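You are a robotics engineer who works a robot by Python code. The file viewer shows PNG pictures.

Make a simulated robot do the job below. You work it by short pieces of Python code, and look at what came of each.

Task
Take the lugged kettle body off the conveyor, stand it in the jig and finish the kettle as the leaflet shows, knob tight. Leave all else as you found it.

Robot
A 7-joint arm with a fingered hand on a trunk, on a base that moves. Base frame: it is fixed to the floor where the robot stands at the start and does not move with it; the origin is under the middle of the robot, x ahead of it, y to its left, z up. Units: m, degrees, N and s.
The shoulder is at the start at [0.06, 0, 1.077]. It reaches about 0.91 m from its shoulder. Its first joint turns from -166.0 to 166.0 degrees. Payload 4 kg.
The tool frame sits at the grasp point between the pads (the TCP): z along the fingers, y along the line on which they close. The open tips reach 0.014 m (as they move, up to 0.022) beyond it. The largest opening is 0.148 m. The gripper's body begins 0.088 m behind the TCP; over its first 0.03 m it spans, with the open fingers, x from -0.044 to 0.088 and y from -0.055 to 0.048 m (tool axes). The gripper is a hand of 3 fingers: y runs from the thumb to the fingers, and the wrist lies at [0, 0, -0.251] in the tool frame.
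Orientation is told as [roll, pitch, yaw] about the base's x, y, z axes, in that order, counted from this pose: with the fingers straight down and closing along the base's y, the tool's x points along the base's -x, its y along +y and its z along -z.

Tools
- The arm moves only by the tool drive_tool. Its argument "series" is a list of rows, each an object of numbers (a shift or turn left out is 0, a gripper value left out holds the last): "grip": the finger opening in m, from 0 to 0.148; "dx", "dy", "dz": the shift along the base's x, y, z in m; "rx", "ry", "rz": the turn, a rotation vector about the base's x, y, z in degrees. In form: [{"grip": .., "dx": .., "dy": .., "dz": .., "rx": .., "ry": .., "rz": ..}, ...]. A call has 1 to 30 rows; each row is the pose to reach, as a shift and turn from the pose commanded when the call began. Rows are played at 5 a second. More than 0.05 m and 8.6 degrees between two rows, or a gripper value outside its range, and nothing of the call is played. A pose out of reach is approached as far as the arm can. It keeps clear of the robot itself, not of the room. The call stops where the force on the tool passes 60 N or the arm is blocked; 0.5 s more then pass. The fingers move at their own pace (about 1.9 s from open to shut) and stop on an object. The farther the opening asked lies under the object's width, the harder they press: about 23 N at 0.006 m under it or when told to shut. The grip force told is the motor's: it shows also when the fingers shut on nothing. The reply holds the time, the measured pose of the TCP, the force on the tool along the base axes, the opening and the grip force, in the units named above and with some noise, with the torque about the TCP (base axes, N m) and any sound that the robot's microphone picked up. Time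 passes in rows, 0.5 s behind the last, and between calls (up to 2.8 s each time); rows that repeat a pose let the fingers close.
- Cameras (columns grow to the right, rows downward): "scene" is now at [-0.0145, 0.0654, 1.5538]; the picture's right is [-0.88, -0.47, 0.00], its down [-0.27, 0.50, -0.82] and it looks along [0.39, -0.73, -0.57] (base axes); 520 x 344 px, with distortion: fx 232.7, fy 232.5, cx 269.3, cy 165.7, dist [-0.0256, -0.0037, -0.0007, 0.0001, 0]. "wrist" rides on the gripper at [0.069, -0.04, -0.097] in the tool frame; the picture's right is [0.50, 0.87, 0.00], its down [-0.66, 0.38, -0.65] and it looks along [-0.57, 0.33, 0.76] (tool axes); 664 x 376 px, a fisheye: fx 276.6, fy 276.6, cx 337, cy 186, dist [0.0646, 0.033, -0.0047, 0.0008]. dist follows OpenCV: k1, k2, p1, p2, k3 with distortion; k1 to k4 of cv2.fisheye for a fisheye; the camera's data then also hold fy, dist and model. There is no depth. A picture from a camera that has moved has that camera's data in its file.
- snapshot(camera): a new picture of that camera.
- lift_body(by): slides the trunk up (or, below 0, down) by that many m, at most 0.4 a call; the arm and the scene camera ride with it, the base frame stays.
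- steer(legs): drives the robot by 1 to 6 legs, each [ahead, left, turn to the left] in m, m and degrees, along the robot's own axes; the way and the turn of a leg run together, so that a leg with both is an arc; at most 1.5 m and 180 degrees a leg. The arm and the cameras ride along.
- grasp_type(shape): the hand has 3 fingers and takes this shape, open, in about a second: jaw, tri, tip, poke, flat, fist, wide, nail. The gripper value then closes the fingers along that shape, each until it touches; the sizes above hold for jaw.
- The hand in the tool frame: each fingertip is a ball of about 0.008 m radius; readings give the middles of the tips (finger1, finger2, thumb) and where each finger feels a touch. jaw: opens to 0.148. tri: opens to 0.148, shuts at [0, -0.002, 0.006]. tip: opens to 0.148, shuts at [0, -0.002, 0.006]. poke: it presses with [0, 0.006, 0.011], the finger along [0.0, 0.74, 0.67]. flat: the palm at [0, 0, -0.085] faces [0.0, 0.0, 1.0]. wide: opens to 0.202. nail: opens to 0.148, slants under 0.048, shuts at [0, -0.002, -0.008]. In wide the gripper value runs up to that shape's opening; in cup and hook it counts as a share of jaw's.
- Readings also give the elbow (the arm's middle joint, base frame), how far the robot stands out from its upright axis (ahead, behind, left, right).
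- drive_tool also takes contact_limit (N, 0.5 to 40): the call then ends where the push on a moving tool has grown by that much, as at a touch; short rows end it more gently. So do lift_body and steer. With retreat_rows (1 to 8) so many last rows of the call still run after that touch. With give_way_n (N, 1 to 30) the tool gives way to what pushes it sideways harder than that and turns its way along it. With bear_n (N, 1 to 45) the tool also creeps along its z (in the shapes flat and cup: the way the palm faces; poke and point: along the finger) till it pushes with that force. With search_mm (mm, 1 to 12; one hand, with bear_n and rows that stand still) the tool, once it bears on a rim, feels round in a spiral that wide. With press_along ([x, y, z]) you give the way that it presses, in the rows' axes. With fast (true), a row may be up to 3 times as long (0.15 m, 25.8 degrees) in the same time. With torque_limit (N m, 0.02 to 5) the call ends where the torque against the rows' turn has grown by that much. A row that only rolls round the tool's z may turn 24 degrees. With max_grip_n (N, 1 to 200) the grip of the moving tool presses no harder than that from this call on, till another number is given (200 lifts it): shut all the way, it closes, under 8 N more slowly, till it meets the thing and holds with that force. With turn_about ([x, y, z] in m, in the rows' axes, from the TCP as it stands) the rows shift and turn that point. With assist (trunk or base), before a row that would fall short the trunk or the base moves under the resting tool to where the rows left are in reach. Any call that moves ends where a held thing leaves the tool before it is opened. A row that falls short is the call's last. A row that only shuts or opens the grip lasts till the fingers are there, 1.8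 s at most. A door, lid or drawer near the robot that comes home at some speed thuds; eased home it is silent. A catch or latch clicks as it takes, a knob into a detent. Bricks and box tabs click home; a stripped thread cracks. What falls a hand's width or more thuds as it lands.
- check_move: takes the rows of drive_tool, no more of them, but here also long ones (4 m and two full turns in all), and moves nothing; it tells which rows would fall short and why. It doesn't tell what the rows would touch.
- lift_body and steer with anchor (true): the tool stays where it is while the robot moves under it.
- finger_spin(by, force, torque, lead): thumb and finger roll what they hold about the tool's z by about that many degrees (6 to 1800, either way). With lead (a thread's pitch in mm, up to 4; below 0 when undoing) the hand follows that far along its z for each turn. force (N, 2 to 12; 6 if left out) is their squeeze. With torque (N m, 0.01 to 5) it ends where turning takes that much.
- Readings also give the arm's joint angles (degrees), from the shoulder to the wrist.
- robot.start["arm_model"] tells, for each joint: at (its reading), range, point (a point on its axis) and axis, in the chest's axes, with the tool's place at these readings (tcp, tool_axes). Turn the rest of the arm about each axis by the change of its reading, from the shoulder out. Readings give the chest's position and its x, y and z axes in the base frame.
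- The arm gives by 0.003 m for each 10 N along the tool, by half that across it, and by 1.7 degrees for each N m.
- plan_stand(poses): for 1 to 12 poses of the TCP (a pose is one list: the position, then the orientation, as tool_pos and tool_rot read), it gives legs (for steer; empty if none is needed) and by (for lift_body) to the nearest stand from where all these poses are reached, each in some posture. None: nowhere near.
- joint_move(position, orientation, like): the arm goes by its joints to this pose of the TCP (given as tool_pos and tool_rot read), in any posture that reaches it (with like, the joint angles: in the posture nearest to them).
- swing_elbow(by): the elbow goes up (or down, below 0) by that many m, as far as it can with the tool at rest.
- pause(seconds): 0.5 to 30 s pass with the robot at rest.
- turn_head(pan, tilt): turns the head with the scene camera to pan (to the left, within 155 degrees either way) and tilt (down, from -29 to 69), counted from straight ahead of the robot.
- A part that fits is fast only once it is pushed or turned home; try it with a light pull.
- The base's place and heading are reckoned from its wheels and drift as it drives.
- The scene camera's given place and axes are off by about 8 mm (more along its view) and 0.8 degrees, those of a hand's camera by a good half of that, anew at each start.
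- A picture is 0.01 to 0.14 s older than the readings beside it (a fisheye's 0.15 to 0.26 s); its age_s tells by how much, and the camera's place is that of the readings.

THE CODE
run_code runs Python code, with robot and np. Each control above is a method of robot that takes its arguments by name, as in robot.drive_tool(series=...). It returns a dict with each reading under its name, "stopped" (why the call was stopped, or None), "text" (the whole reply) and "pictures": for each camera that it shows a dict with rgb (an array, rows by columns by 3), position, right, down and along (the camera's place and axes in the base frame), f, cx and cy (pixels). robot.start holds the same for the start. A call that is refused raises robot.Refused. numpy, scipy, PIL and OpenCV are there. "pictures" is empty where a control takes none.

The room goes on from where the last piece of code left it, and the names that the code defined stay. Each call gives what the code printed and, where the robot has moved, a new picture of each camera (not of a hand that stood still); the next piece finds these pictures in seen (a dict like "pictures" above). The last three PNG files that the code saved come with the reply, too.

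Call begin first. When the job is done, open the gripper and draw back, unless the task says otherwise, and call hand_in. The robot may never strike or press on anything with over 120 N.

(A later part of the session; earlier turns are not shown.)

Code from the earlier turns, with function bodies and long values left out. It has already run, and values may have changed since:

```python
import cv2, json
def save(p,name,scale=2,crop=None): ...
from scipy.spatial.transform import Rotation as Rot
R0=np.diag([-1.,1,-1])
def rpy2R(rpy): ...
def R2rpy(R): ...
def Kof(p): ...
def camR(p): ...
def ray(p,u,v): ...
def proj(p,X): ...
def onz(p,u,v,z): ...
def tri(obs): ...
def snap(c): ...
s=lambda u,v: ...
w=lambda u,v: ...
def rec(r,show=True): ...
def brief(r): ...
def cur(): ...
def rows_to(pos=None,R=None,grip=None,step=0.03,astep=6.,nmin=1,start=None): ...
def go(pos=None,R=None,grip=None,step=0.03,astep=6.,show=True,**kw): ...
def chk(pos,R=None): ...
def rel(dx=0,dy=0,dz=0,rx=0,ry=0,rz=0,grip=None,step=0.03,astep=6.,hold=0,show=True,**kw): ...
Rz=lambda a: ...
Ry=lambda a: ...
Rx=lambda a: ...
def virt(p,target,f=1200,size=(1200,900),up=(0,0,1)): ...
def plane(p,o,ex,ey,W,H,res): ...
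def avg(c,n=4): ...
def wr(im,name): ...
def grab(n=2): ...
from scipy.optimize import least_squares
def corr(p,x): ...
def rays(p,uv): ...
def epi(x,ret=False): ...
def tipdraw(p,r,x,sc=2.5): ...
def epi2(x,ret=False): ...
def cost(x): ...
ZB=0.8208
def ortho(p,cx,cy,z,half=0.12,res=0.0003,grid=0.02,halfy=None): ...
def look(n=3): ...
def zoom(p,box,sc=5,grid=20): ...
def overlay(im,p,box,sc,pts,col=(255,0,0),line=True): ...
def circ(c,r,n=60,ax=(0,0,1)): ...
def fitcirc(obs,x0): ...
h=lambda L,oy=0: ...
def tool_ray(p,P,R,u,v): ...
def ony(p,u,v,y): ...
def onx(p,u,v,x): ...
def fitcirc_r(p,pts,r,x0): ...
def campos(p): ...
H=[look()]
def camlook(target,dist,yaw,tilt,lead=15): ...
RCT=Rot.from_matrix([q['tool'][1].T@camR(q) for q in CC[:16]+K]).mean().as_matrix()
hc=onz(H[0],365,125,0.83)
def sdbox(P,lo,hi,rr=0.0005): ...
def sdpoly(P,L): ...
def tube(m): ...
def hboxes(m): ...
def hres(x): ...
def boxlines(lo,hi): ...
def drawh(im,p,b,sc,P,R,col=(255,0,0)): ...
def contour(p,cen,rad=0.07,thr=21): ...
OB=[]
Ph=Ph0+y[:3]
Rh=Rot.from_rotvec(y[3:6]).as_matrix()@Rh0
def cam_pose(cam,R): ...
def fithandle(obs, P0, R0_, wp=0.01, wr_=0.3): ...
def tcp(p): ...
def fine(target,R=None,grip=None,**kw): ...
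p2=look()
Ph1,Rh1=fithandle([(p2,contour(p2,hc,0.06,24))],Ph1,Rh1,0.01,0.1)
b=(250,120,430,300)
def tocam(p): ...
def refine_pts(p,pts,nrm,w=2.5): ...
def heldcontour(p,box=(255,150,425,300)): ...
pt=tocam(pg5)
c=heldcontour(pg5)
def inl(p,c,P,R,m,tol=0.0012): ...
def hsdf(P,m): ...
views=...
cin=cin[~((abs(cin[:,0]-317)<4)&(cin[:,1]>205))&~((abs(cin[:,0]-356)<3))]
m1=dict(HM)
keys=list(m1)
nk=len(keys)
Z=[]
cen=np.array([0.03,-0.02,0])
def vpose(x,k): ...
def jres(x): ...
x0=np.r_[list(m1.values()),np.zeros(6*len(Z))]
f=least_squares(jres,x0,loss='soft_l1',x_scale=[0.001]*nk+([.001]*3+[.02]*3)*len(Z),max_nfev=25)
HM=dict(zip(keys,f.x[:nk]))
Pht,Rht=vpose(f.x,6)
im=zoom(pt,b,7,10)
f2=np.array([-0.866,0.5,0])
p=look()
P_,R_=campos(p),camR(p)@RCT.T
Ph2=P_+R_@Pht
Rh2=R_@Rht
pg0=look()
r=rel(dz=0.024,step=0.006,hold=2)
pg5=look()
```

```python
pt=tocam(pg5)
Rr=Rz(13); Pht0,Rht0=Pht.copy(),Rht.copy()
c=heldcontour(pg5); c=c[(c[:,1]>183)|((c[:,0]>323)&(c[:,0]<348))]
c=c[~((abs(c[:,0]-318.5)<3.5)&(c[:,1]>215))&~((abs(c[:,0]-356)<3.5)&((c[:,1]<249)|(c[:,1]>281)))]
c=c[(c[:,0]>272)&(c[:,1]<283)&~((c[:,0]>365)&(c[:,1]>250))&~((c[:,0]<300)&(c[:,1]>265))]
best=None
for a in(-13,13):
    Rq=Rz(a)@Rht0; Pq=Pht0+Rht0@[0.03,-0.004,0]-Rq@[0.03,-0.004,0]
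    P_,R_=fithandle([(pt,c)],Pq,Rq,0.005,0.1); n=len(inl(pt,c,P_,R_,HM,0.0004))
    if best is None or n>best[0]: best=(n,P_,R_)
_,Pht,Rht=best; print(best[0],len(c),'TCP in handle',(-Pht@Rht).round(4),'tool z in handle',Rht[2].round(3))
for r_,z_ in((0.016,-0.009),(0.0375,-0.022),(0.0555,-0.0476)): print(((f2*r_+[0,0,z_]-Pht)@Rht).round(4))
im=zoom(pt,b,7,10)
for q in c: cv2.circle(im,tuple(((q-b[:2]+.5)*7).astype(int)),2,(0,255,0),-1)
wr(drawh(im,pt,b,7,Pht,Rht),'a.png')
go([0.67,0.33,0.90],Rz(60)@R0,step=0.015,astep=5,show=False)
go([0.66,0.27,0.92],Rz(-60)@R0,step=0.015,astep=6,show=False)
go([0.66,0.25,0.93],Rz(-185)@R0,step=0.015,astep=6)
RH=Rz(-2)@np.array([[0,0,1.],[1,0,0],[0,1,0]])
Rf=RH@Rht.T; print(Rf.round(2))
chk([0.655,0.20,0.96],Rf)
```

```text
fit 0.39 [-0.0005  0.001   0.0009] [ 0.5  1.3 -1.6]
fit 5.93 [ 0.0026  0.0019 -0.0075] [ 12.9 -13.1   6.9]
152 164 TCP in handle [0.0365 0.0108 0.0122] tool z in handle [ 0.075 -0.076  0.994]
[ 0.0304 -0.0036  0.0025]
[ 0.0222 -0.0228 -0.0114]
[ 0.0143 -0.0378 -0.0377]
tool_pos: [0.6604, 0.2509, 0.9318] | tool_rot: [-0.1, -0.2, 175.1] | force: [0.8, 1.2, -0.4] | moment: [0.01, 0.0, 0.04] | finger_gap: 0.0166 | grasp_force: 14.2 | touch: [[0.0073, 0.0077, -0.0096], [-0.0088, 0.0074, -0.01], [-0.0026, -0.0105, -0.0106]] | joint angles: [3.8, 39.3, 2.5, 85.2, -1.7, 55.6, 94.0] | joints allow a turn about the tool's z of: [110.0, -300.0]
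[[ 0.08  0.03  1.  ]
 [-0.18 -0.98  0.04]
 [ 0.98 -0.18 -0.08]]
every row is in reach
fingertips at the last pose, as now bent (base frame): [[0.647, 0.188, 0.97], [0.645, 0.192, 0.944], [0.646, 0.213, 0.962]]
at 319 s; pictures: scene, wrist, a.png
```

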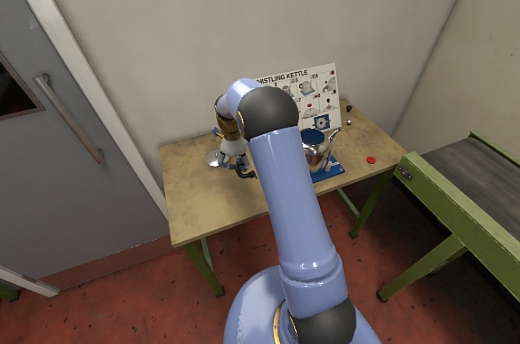

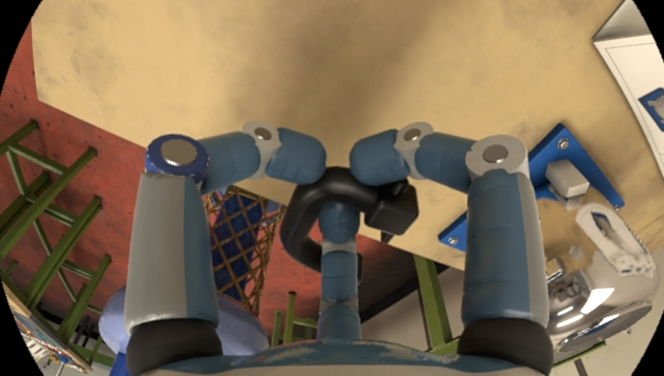

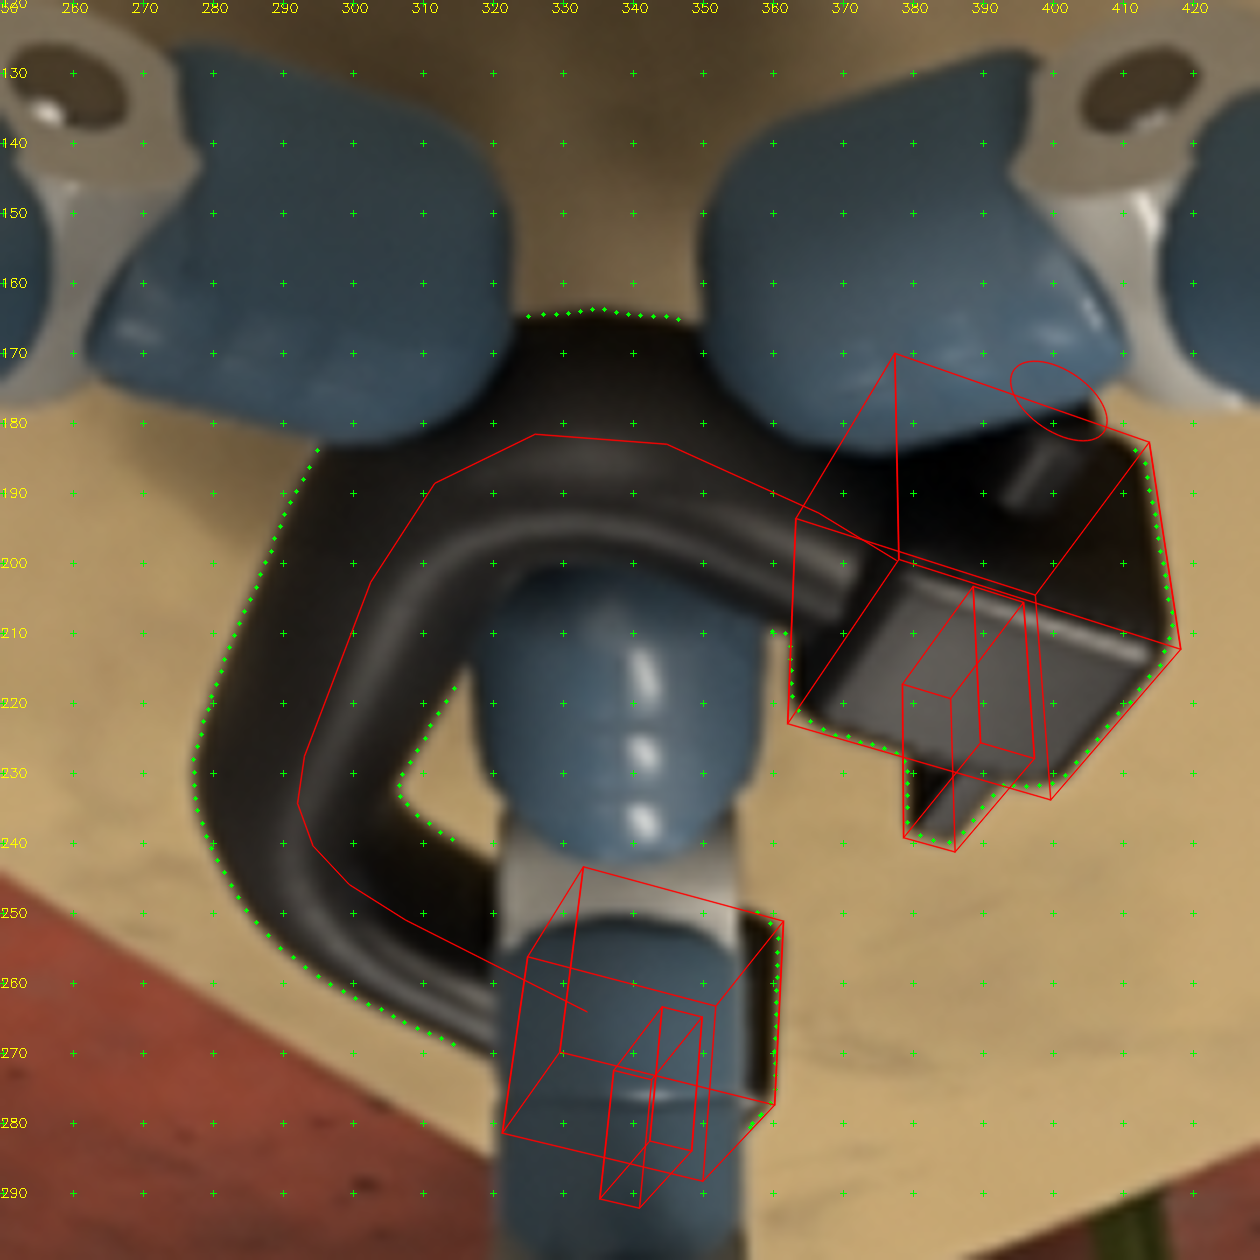

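```python
go([0.655,0.20,0.965],Rf,step=0.015,astep=4)
rec(robot.turn_head(pan=-18,tilt=50),False)
ph=look()
wr(zoom(ph,(230,100,560,320),5),'a.png')
S1=avg('scene',4); wr(zoom(S1,(200,100,340,220),8),'b.png')
```

```text
tool_pos: [0.6551, 0.1975, 0.9651] | tool_rot: [-68.8, 78.4, 113.2] | force: [0.0, 0.0, -0.2] | moment: [-0.01, -0.02, -0.02] | finger_gap: 0.016 | grasp_force: 14.4 | touch: [[0.0059, 0.0081, -0.011], [-0.0089, 0.0069, -0.0103], [-0.003, -0.0103, -0.0101]] | joint angles: [43.0, 50.3, 26.9, 137.7, -24.3, -81.1, 80.3] | joints allow a turn about the tool's z of: [180.0, -360.0]
at 325 s; pictures: scene, wrist, a.png, b.png
```

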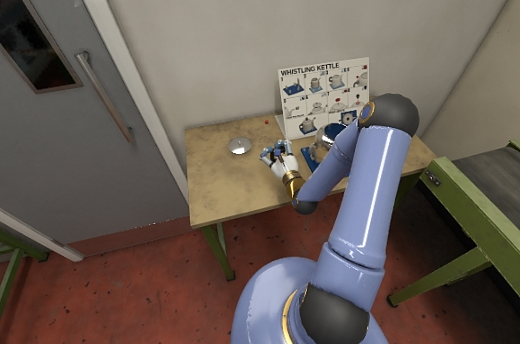

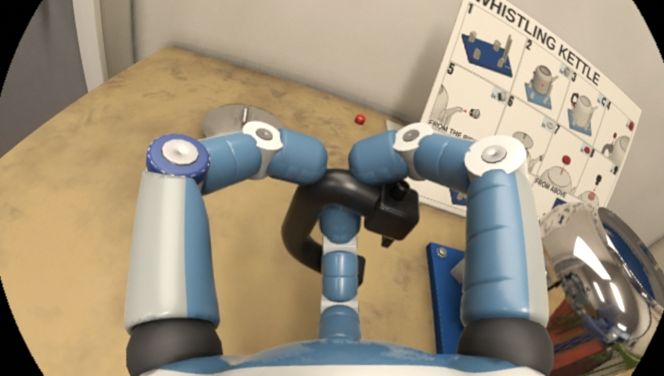

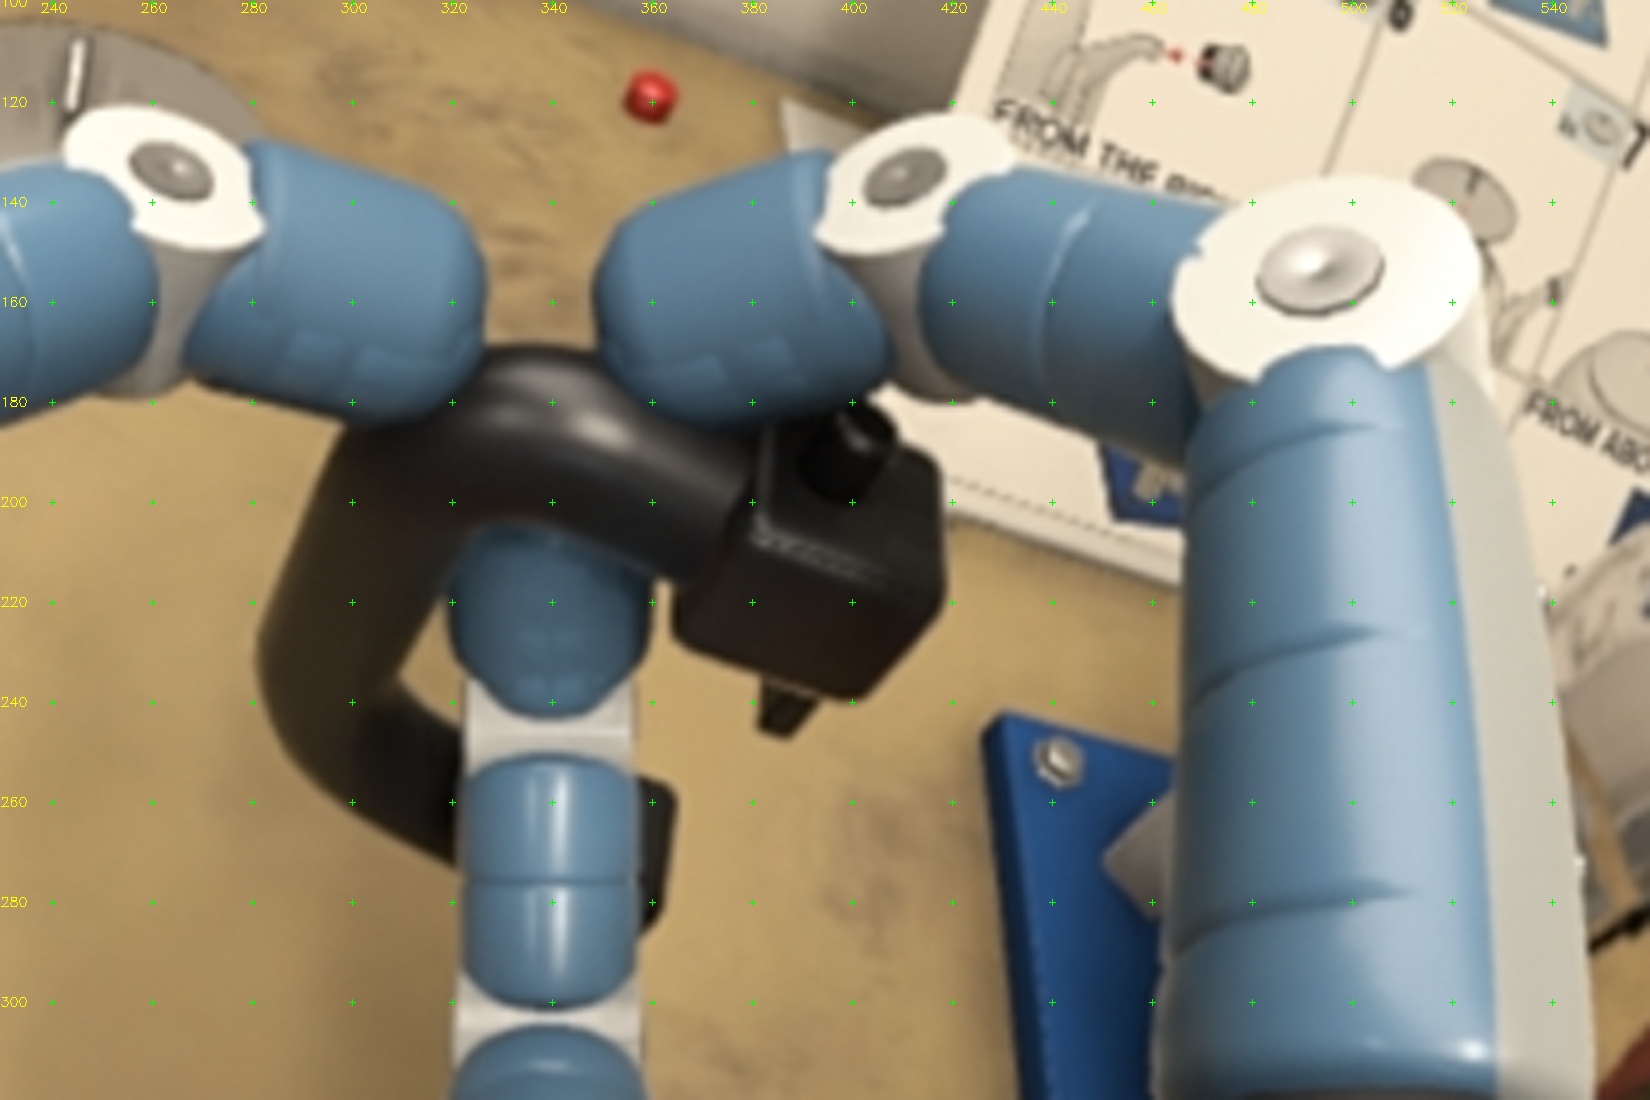

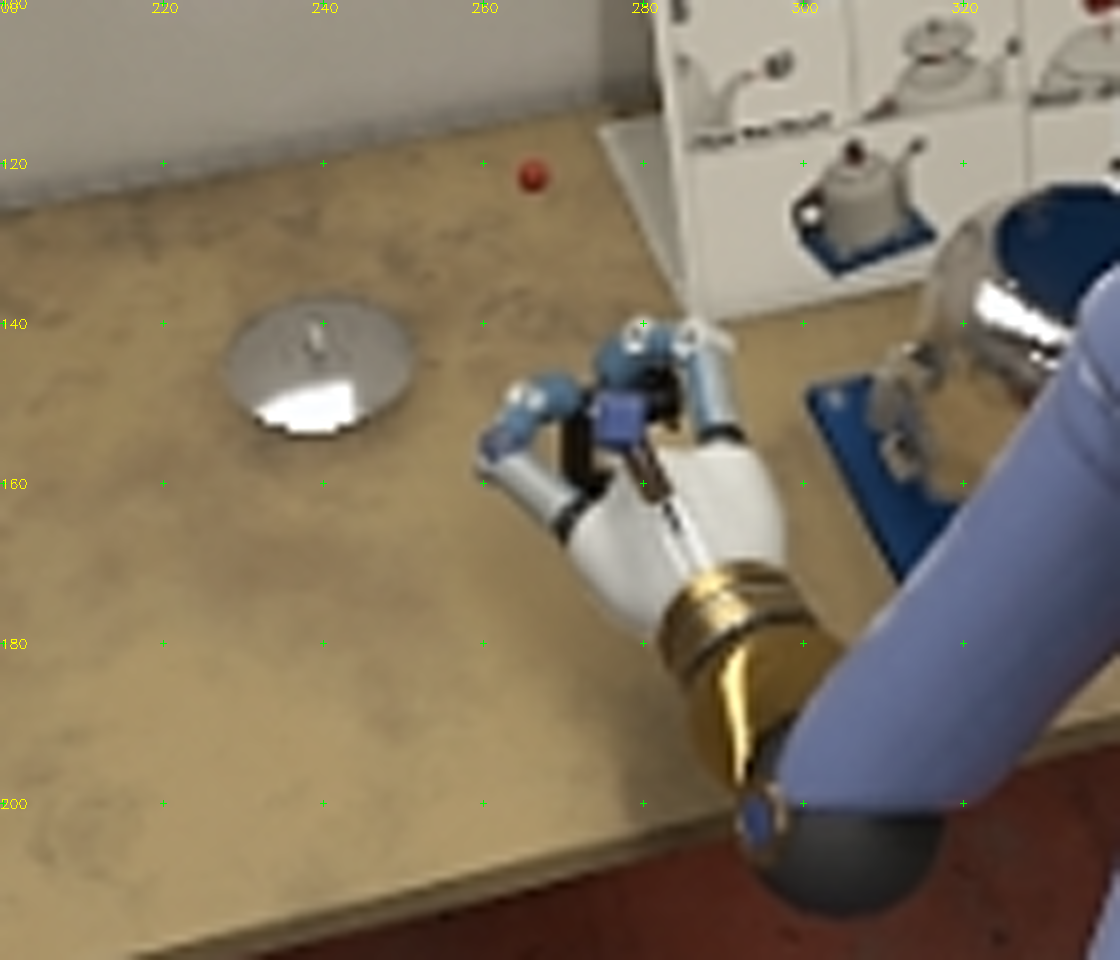

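```python
r=rel(hold=2,max_grip_n=9)
def trackheld(p,P,R,tol=0.002,draw=None):
    pt=tocam(p); c0=heldcontour(p)
    c0=c0[(c0[:,1]>187)|((c0[:,0]>329)&(c0[:,0]<347))]
    c0=c0[~((abs(c0[:,0]-320)<4.5)&(c0[:,1]>212))&~((abs(c0[:,0]-357)<2.5))]
    for t in(tol*2,tol,0.0008):
        c=inl(pt,c0,P,R,HM,t); P,R=fithandle([(pt,c)],P,R,0.005,0.1)
    print(len(c),len(c0),'TCP in handle',(-P@R).round(4),'tool z in handle',R[2].round(3))
    if draw:
        im=zoom(pt,b,7,10)
        for q in c: cv2.circle(im,tuple(((q-b[:2]+.5)*7).astype(int)),2,(0,255,0),-1)
        wr(drawh(im,pt,b,7,P,R),draw)
    return P,R
ph2=look(2)
Pht,Rht=trackheld(ph2,Pht,Rht,draw='a.png')
```

```text
tool_pos: [0.6552, 0.1977, 0.965] | tool_rot: [-68.9, 78.5, 113.4] | force: [0.1, 0.3, -0.3] | mean force: [0.13, 0.18, -0.49] | moment: [0.04, -0.01, -0.02] | finger_gap: 0.0171 | grasp_force: 10.0 | touch: [[0.0061, 0.0082, -0.0105], [-0.0089, 0.0066, -0.0114], [-0.0031, -0.0099, -0.01]] | joint angles: [43.0, 50.3, 26.9, 137.7, -24.3, -81.1, 80.3] | joints allow a turn about the tool's z of: [180.0, -360.0]
fit 0.41 [-0.0002  0.0013 -0.0017] [-6.1  2.1 -1.1]
fit 0.43 [-0.  0.  0.] [ 0.3 -0.   0.1]
fit 0.33 [-0.0001  0.0002  0.0002] [-0.  -0.2  0.2]
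121 131 TCP in handle [0.0388 0.0112 0.0132] tool z in handle [ 0.181 -0.088  0.98 ]
at 327 s; pictures: scene, wrist, a.png
```

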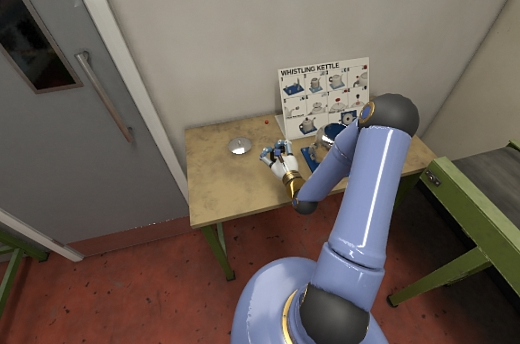

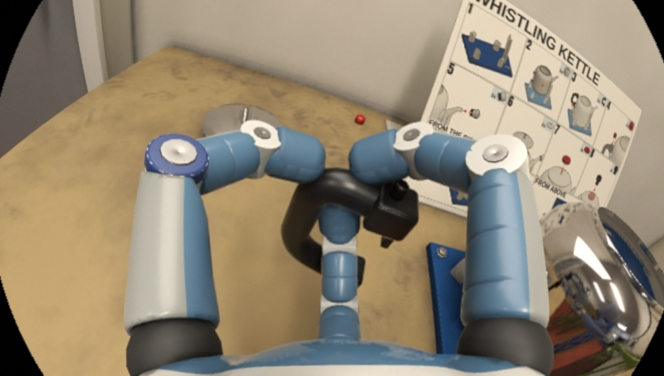

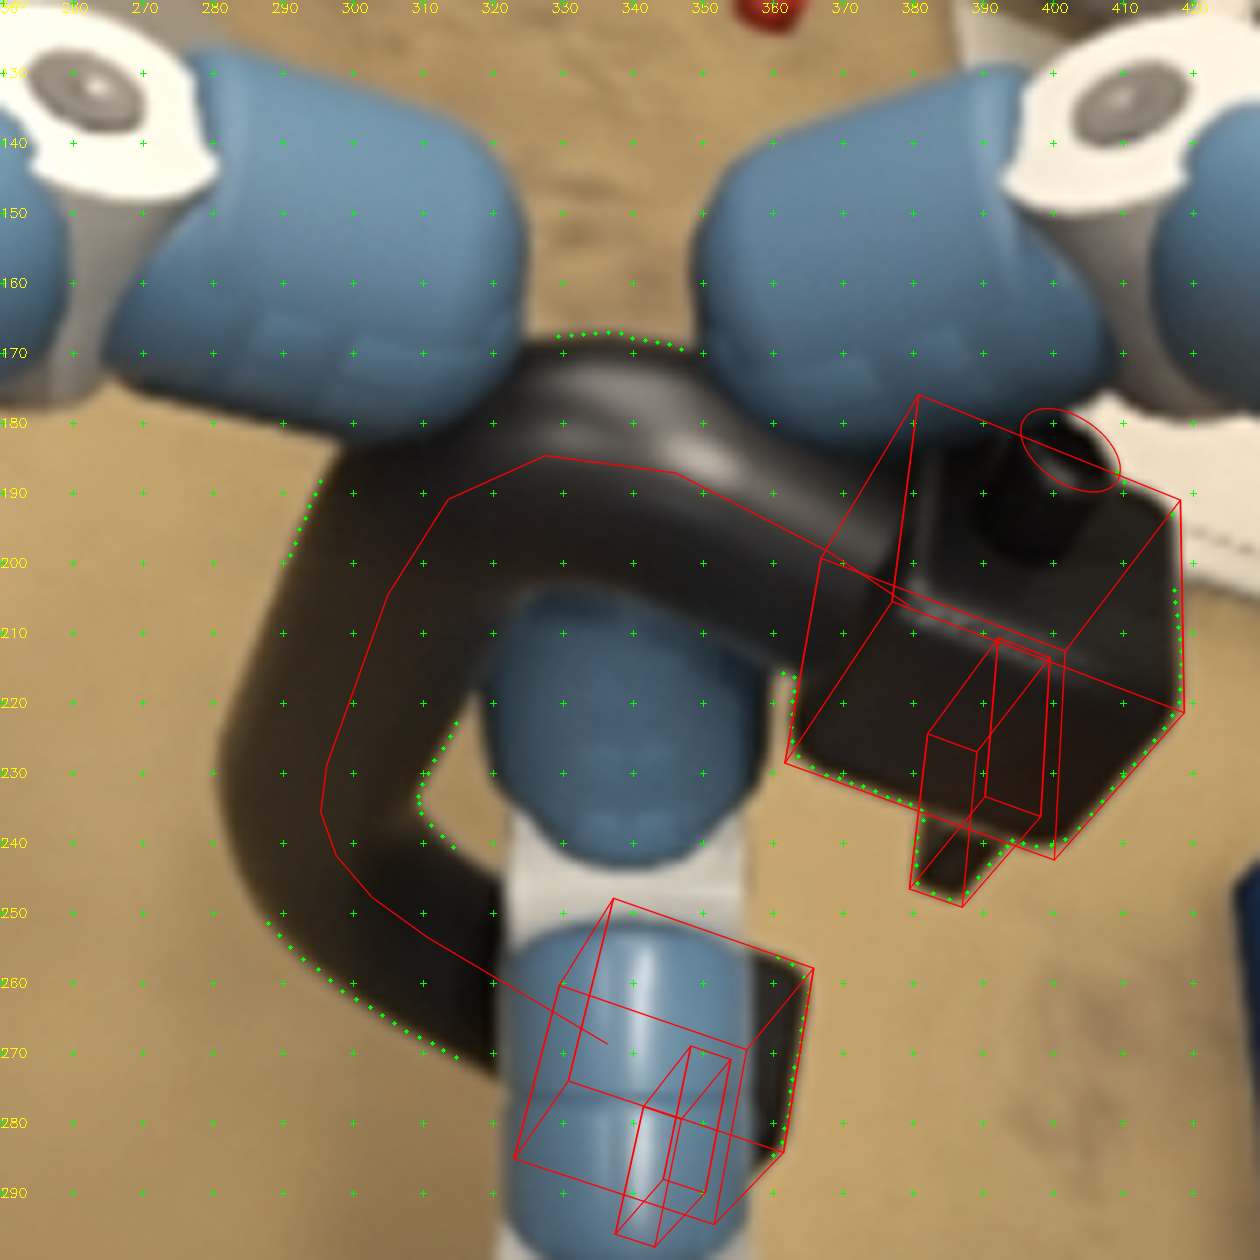

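```python
SLOT=np.array([0.6466,0.0380,0.9378]); KC=np.array([0.6436,-0.0448])
def htarget(up=0.0,out=0.0,side=0.0):
    return SLOT+RH@np.array([-0.0036+out,up,side]),RH
def toolfor(Ph_,Rh_):
    R=Rh_@Rht.T; return Ph_-R@Pht,R
def clear(P,R):
    for nm,dr in(('f1',[.866,.5,0]),('f2',[-.866,.5,0]),('th',[0,-1,0])):
        L=[np.array(dr)*r_+[0,0,z_] for r_,z_ in((0.016,-0.009),(0.0375,-0.022),(0.0555,-0.0476),(0.04,-0.088),(0.04,-0.12))]
        X=np.vstack([np.linspace(a,b_,8) for a,b_ in zip(L[:-1],L[1:])])@R.T+P
        rad=np.hypot(*(X[:,:2]-KC).T); z=X[:,2]
        dk=np.where(z<0.94,rad-0.074,np.hypot(np.maximum(rad-0.032,0),z-0.94)-0.042)
        dl=sdbox((X-SLOT)@RH,[-0.008,-0.012,-0.0103],[0.0055,0,0.0103])
        print(nm,'axis to body %.4f, to lug %.4f'%(dk.min(),dl.min()))
for up in(0.015,0.0): clear(*toolfor(*htarget(up)))
def hworld(p):
    R=camR(p)@RCT.T; return campos(p)+R@Pht,R@Rht
def hmove(p,Pt,Rt,**kw):
    P1,R1=toolfor(Pt,Rt); d=P1-campos(p); rv=Rot.from_matrix(R1@(camR(p)@RCT.T).T).as_rotvec(degrees=True)
    print('move',(d*1000).round(1),rv.round(1)); return rel(*d,*rv,**kw)
hmove(ph2,*htarget(0.017,0.03),step=0.012,astep=3)
ph=look(2); Pht,Rht=trackheld(ph,Pht,Rht)
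def druglugs(im,p,b,sc):
    for dz in(0,-0.0617):
        for lo,hi in(([-0.0026,0,-0.0075],[0.0026,0,0.0075]),([-0.0078,-0.012,-0.0103],[0.0053,0,0.0103])):
            overlay(im,p,b,sc,SLOT+[0,0,dz]+boxlines(lo,hi)@RH.T,(0,255,255))
    return im
b2=(330,170,470,320); im=zoom(ph,b2,7,10); im2=druglugs(im.copy(),ph,b2,7); drawh(im2,ph,b2,7,*hworld(ph)); wr(np.hstack([im,im2]),'a.png')
```

```text
f1 axis to body 0.0369, to lug 0.0429
f2 axis to body 0.0240, to lug 0.0126
th axis to body 0.0617, to lug 0.0532
f1 axis to body 0.0267, to lug 0.0299
f2 axis to body 0.0240, to lug 0.0170
th axis to body 0.0587, to lug 0.0462
move [  6.7 -95.7   0.8] [0.9 1.  5.9]
tool_pos: [0.6607, 0.1027, 0.9642] | tool_rot: [-65.9, 77.6, 121.9] | force: [0.0, 0.2, -1.7] | moment: [0.04, 0.05, 0.02] | finger_gap: 0.0173 | grasp_force: 8.9 | touch: [[0.006, 0.0082, -0.0112], [-0.0088, 0.007, -0.011], [-0.0026, -0.0101, -0.0109]] | joint angles: [53.7, 48.9, 20.0, 126.2, -48.2, -69.4, 96.3] | joints allow a turn about the tool's z of: [210.0, -360.0]
fit 0.43 [-0.0001 -0.0002  0.0001] [0.8 0.2 0. ]
fit 0.37 [ 0.0001 -0.0001 -0.0002] [-0.1  0.1 -0.2]
fit 0.3 [-0.0001  0.0001  0.0002] [ 0.2 -0.2  0.5]
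82 101 TCP in handle [0.0386 0.0112 0.0134] tool z in handle [ 0.168 -0.093  0.981]
at 329 s; pictures: scene, wrist, a.png
```

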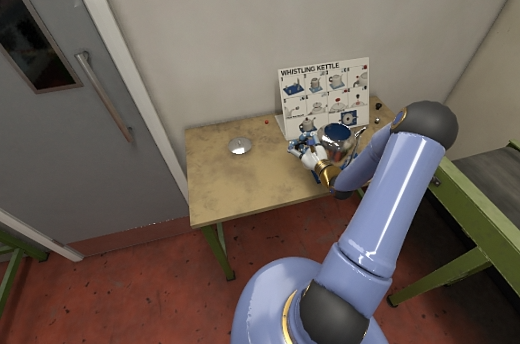

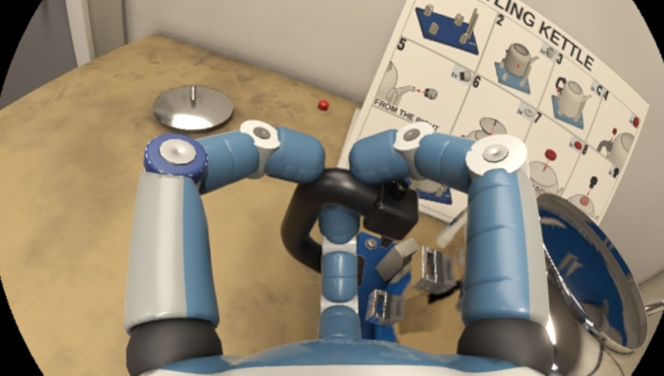

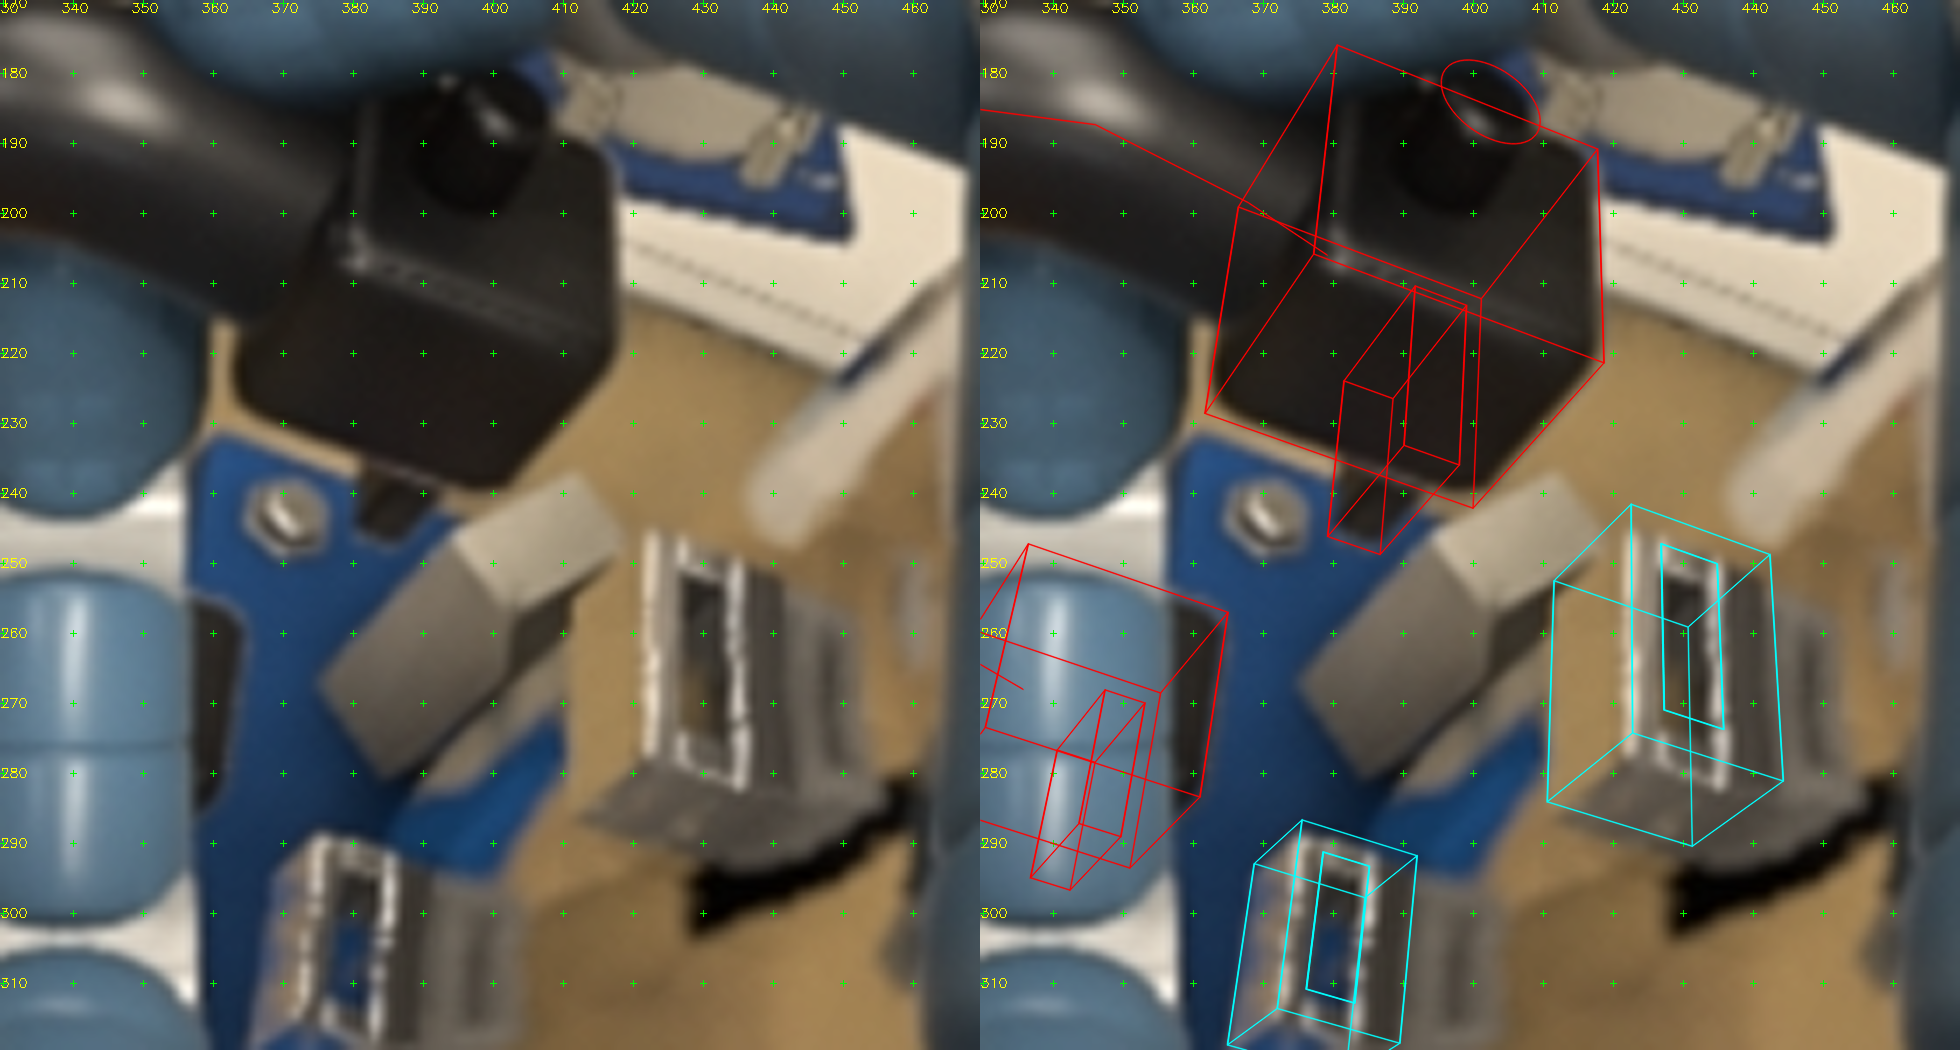

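```python
LOW=SLOT+[-0.0002,0,-0.0612]; BOLT=np.array([0.7249,0.0345,0.8367])
def shifted(p,x):
    q=dict(p); q['position']=p['position']+x[:3]; R=Rot.from_rotvec(x[3:6]).as_matrix()@camR(p); q['right'],q['down'],q['along']=R.T; return q
def reloc(p,pairs,sp=0.002,sr=0.003):
    X=np.array([a for a,b_ in pairs]);U=np.array([b_ for a,b_ in pairs])
    f=least_squares(lambda x:np.r_[((proj(shifted(p,x),X)-U)/0.5).ravel(),x[:3]/sp,x[3:]/sr],np.zeros(6),x_scale=0.001)
    print('reloc',(f.x[:3]*1000).round(2),np.degrees(f.x[3:]).round(2),(f.fun[:2*len(X)]*0.5).round(1)); return f.x
print(proj(ph,[SLOT,LOW,BOLT]).round(1))
xr=reloc(ph,[(SLOT,(430.5,263.5)),(LOW,(379.7,304.5)),(BOLT,(370.5,243.5))])
print(campos(ph),ph['tool'][0])
# features of leaflet/bench against the first map
def mapfeat():
    return None
```

```text
[[431.2 260.1]
 [381.  301.9]
 [371.6 242.1]]
reloc [ 2.15 -0.44  0.03] [-0.07 -0.   -0.02] [-0.2 -0.1  0.1  0.   0.2  0.2]
[0.66253587 0.10293546 0.96415595] [0.6606 0.103  0.9643]
at 329 s; pictures: none, as the robot has not moved
```

```python
phc=shifted(ph,xr)
hmove(phc,*htarget(0.016,0.010),step=0.005,astep=2,contact_limit=2.5)
ph=look(3); Pht,Rht=trackheld(ph,Pht,Rht); phc=shifted(ph,xr)
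def showh(phc,name='a.png',b2=(330,180,450,320),sc=8):
    im=zoom(phc,b2,sc,10); im2=druglugs(im.copy(),phc,b2,sc); P,R=hworld(phc); drawh(im2,phc,b2,sc,P,R); wr(np.hstack([im,im2]),name)
    tu=P+R@[0.0036,-HM['L1'],0]; tl=P+R@[0.0036,-HM['D']-HM['L2'],0]
    print('upper tip (out,up,side) mm',((tu-SLOT)@RH*1000).round(1),'lower',((tl-LOW)@RH*1000).round(1),'rot',Rot.from_matrix(R@RH.T).as_rotvec(degrees=True).round(1))
showh(phc); print(proj(phc,[SLOT,LOW,BOLT]).round(1))
```

```text
move [ -3.2 -19.8   0.8] [ 0.2  0.3 -0.5]
tool_pos: [0.6575, 0.0827, 0.9653] | tool_rot: [-64.5, 77.1, 122.5] | force: [-0.1, 0.2, -0.4] | moment: [0.01, 0.0, 0.0] | finger_gap: 0.0172 | grasp_force: 9.1 | touch: [[0.0057, 0.0079, -0.0104], [-0.0093, 0.0069, -0.0113], [-0.003, -0.0104, -0.0103]] | joint angles: [55.4, 48.4, 19.1, 125.0, -50.4, -68.4, 98.8] | joints allow a turn about the tool's z of: [210.0, -360.0]
fit 0.65 [-0.0011  0.0003  0.0001] [-1.3  1.3 -0.3]
fit 0.49 [-0.0002  0.0001  0.0002] [ 0.1 -0.  -0.1]
fit 0.38 [-0.0004  0.0002  0.0002] [ 0.4  0.  -0.1]
61 144 TCP in handle [0.0387 0.0128 0.0136] tool z in handle [ 0.185 -0.114  0.976]
upper tip (out,up,side) mm [11.8  5.  -0.5] lower [11.4  1.8  0.9] rot [-0.4 -1.  -1.1]
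[[399.  249.7]
 [356.  293.1]
 [353.4 234.5]]
at 331 s; pictures: scene, wrist, a.png
```

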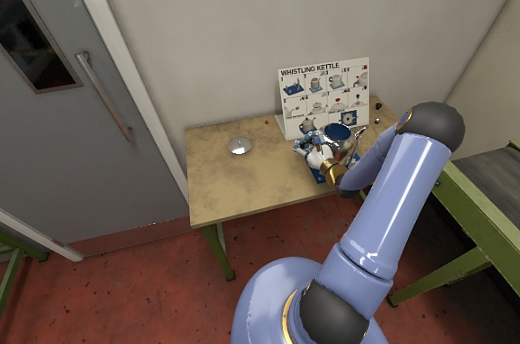

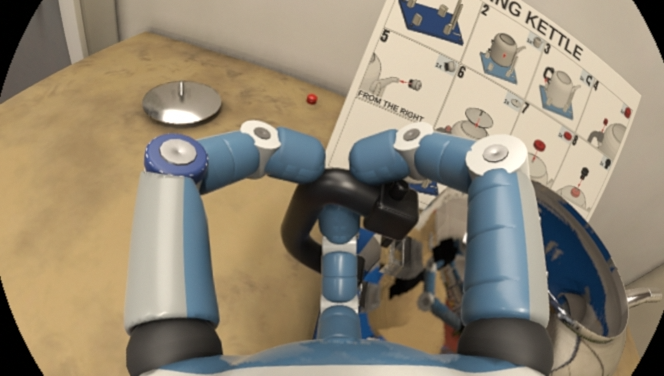

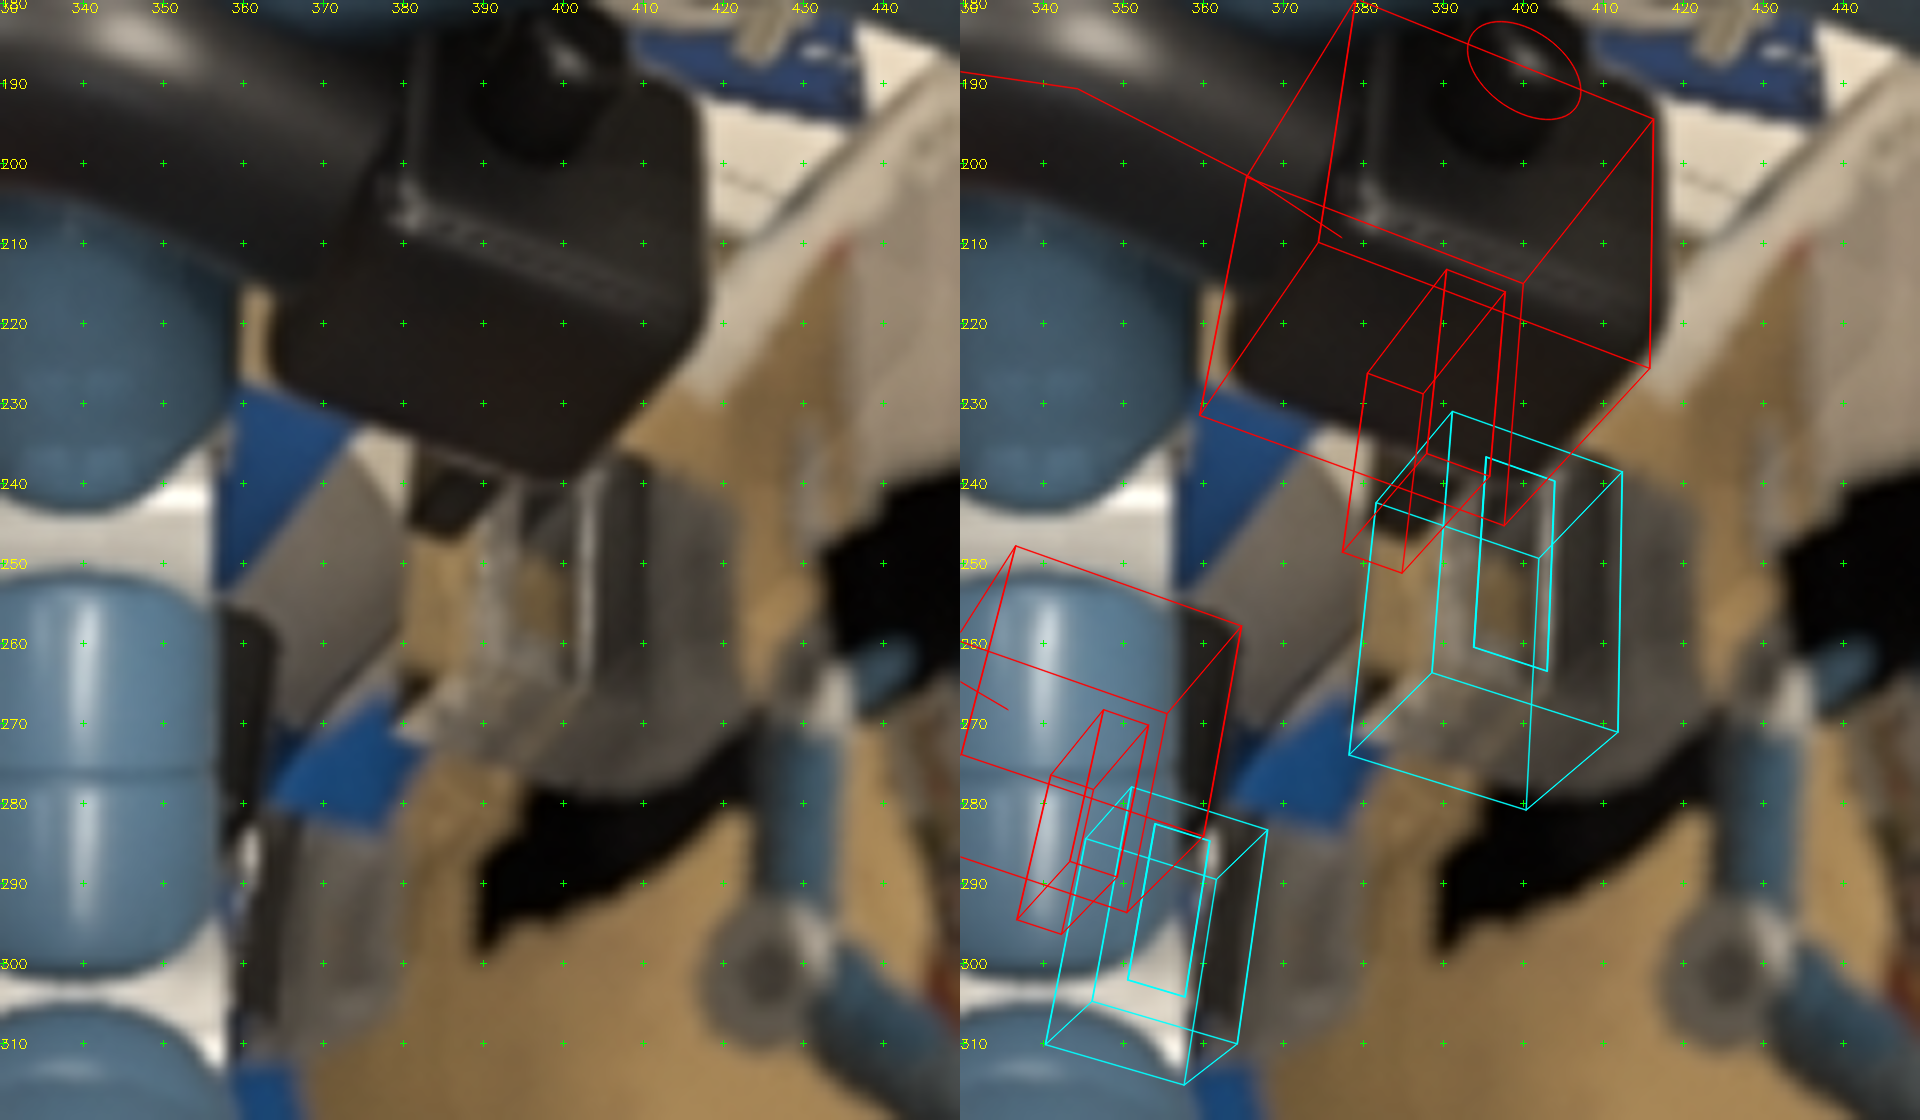

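```python
Pht,Rht=trackheld(ph2,Pht,Rht); Pht,Rht=trackheld(ph2,Pht,Rht)
phc=shifted(ph,xr); xr2=reloc(phc,[(SLOT,(398.2,249.8))],sp=0.0007,sr=0.001); phc=shifted(phc,xr2)
showh(phc,'b.png')
hmove(phc,*htarget(0.016,0.0),step=0.002,astep=2,contact_limit=2.5)
ph=look(3); phc=shifted(ph,xr); showh(phc); print(proj(phc,[SLOT,LOW,BOLT]).round(1))
```

```text
fit 0.4 [ 0.002  -0.0006 -0.0008] [-0.3 -1.3 -0. ]
fit 0.43 [-0.0001  0.0001  0.    ] [ 0.2 -0.  -0. ]
fit 0.33 [-0.0001  0.0002  0.0002] [-0.1 -0.2  0.2]
121 131 TCP in handle [0.0388 0.0113 0.0132] tool z in handle [ 0.181 -0.087  0.98 ]
fit 0.4 [ 0.0002 -0.0002 -0.0002] [-0.2  0.2 -0.2]
fit 0.43 [-0.0001  0.0001  0.0001] [ 0.2 -0.  -0. ]
fit 0.33 [-0.0001  0.0002  0.0002] [-0.  -0.2  0.2]
121 131 TCP in handle [0.0388 0.0112 0.0132] tool z in handle [ 0.181 -0.088  0.979]
reloc [ 0.06 -0.29  0.2 ] [-0. -0. -0.] [ 0.1 -0. ]
upper tip (out,up,side) mm [11.4  7.1 -0.5] lower [10.9  4.  -0.8] rot [-0.4  0.5 -0.8]
move [ -0.6 -11.4  -1.2] [ 0.4 -0.5  0.8]
tool_pos: [0.6582, 0.0722, 0.9645] | tool_rot: [-67.1, 77.0, 121.1] | force: [-0.3, -0.2, -0.9] | moment: [0.01, 0.01, -0.02] | finger_gap: 0.0172 | grasp_force: 8.9 | touch: [[0.0058, 0.0079, -0.0101], [-0.0089, 0.0069, -0.0107], [-0.0031, -0.0093, -0.0098]] | joint angles: [56.5, 49.4, 18.5, 122.6, -53.9, -68.2, 101.3] | joints allow a turn about the tool's z of: [220.0, -360.0]
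upper tip (out,up,side) mm [-0.6  4.9  0.2] lower [-0.7  1.7  0.4] rot [-0.   0.   0.2]
[[379.  241.5]
 [340.3 288.6]
 [343.8 231.5]]
at 333 s; pictures: scene, wrist, b.png, a.png
```

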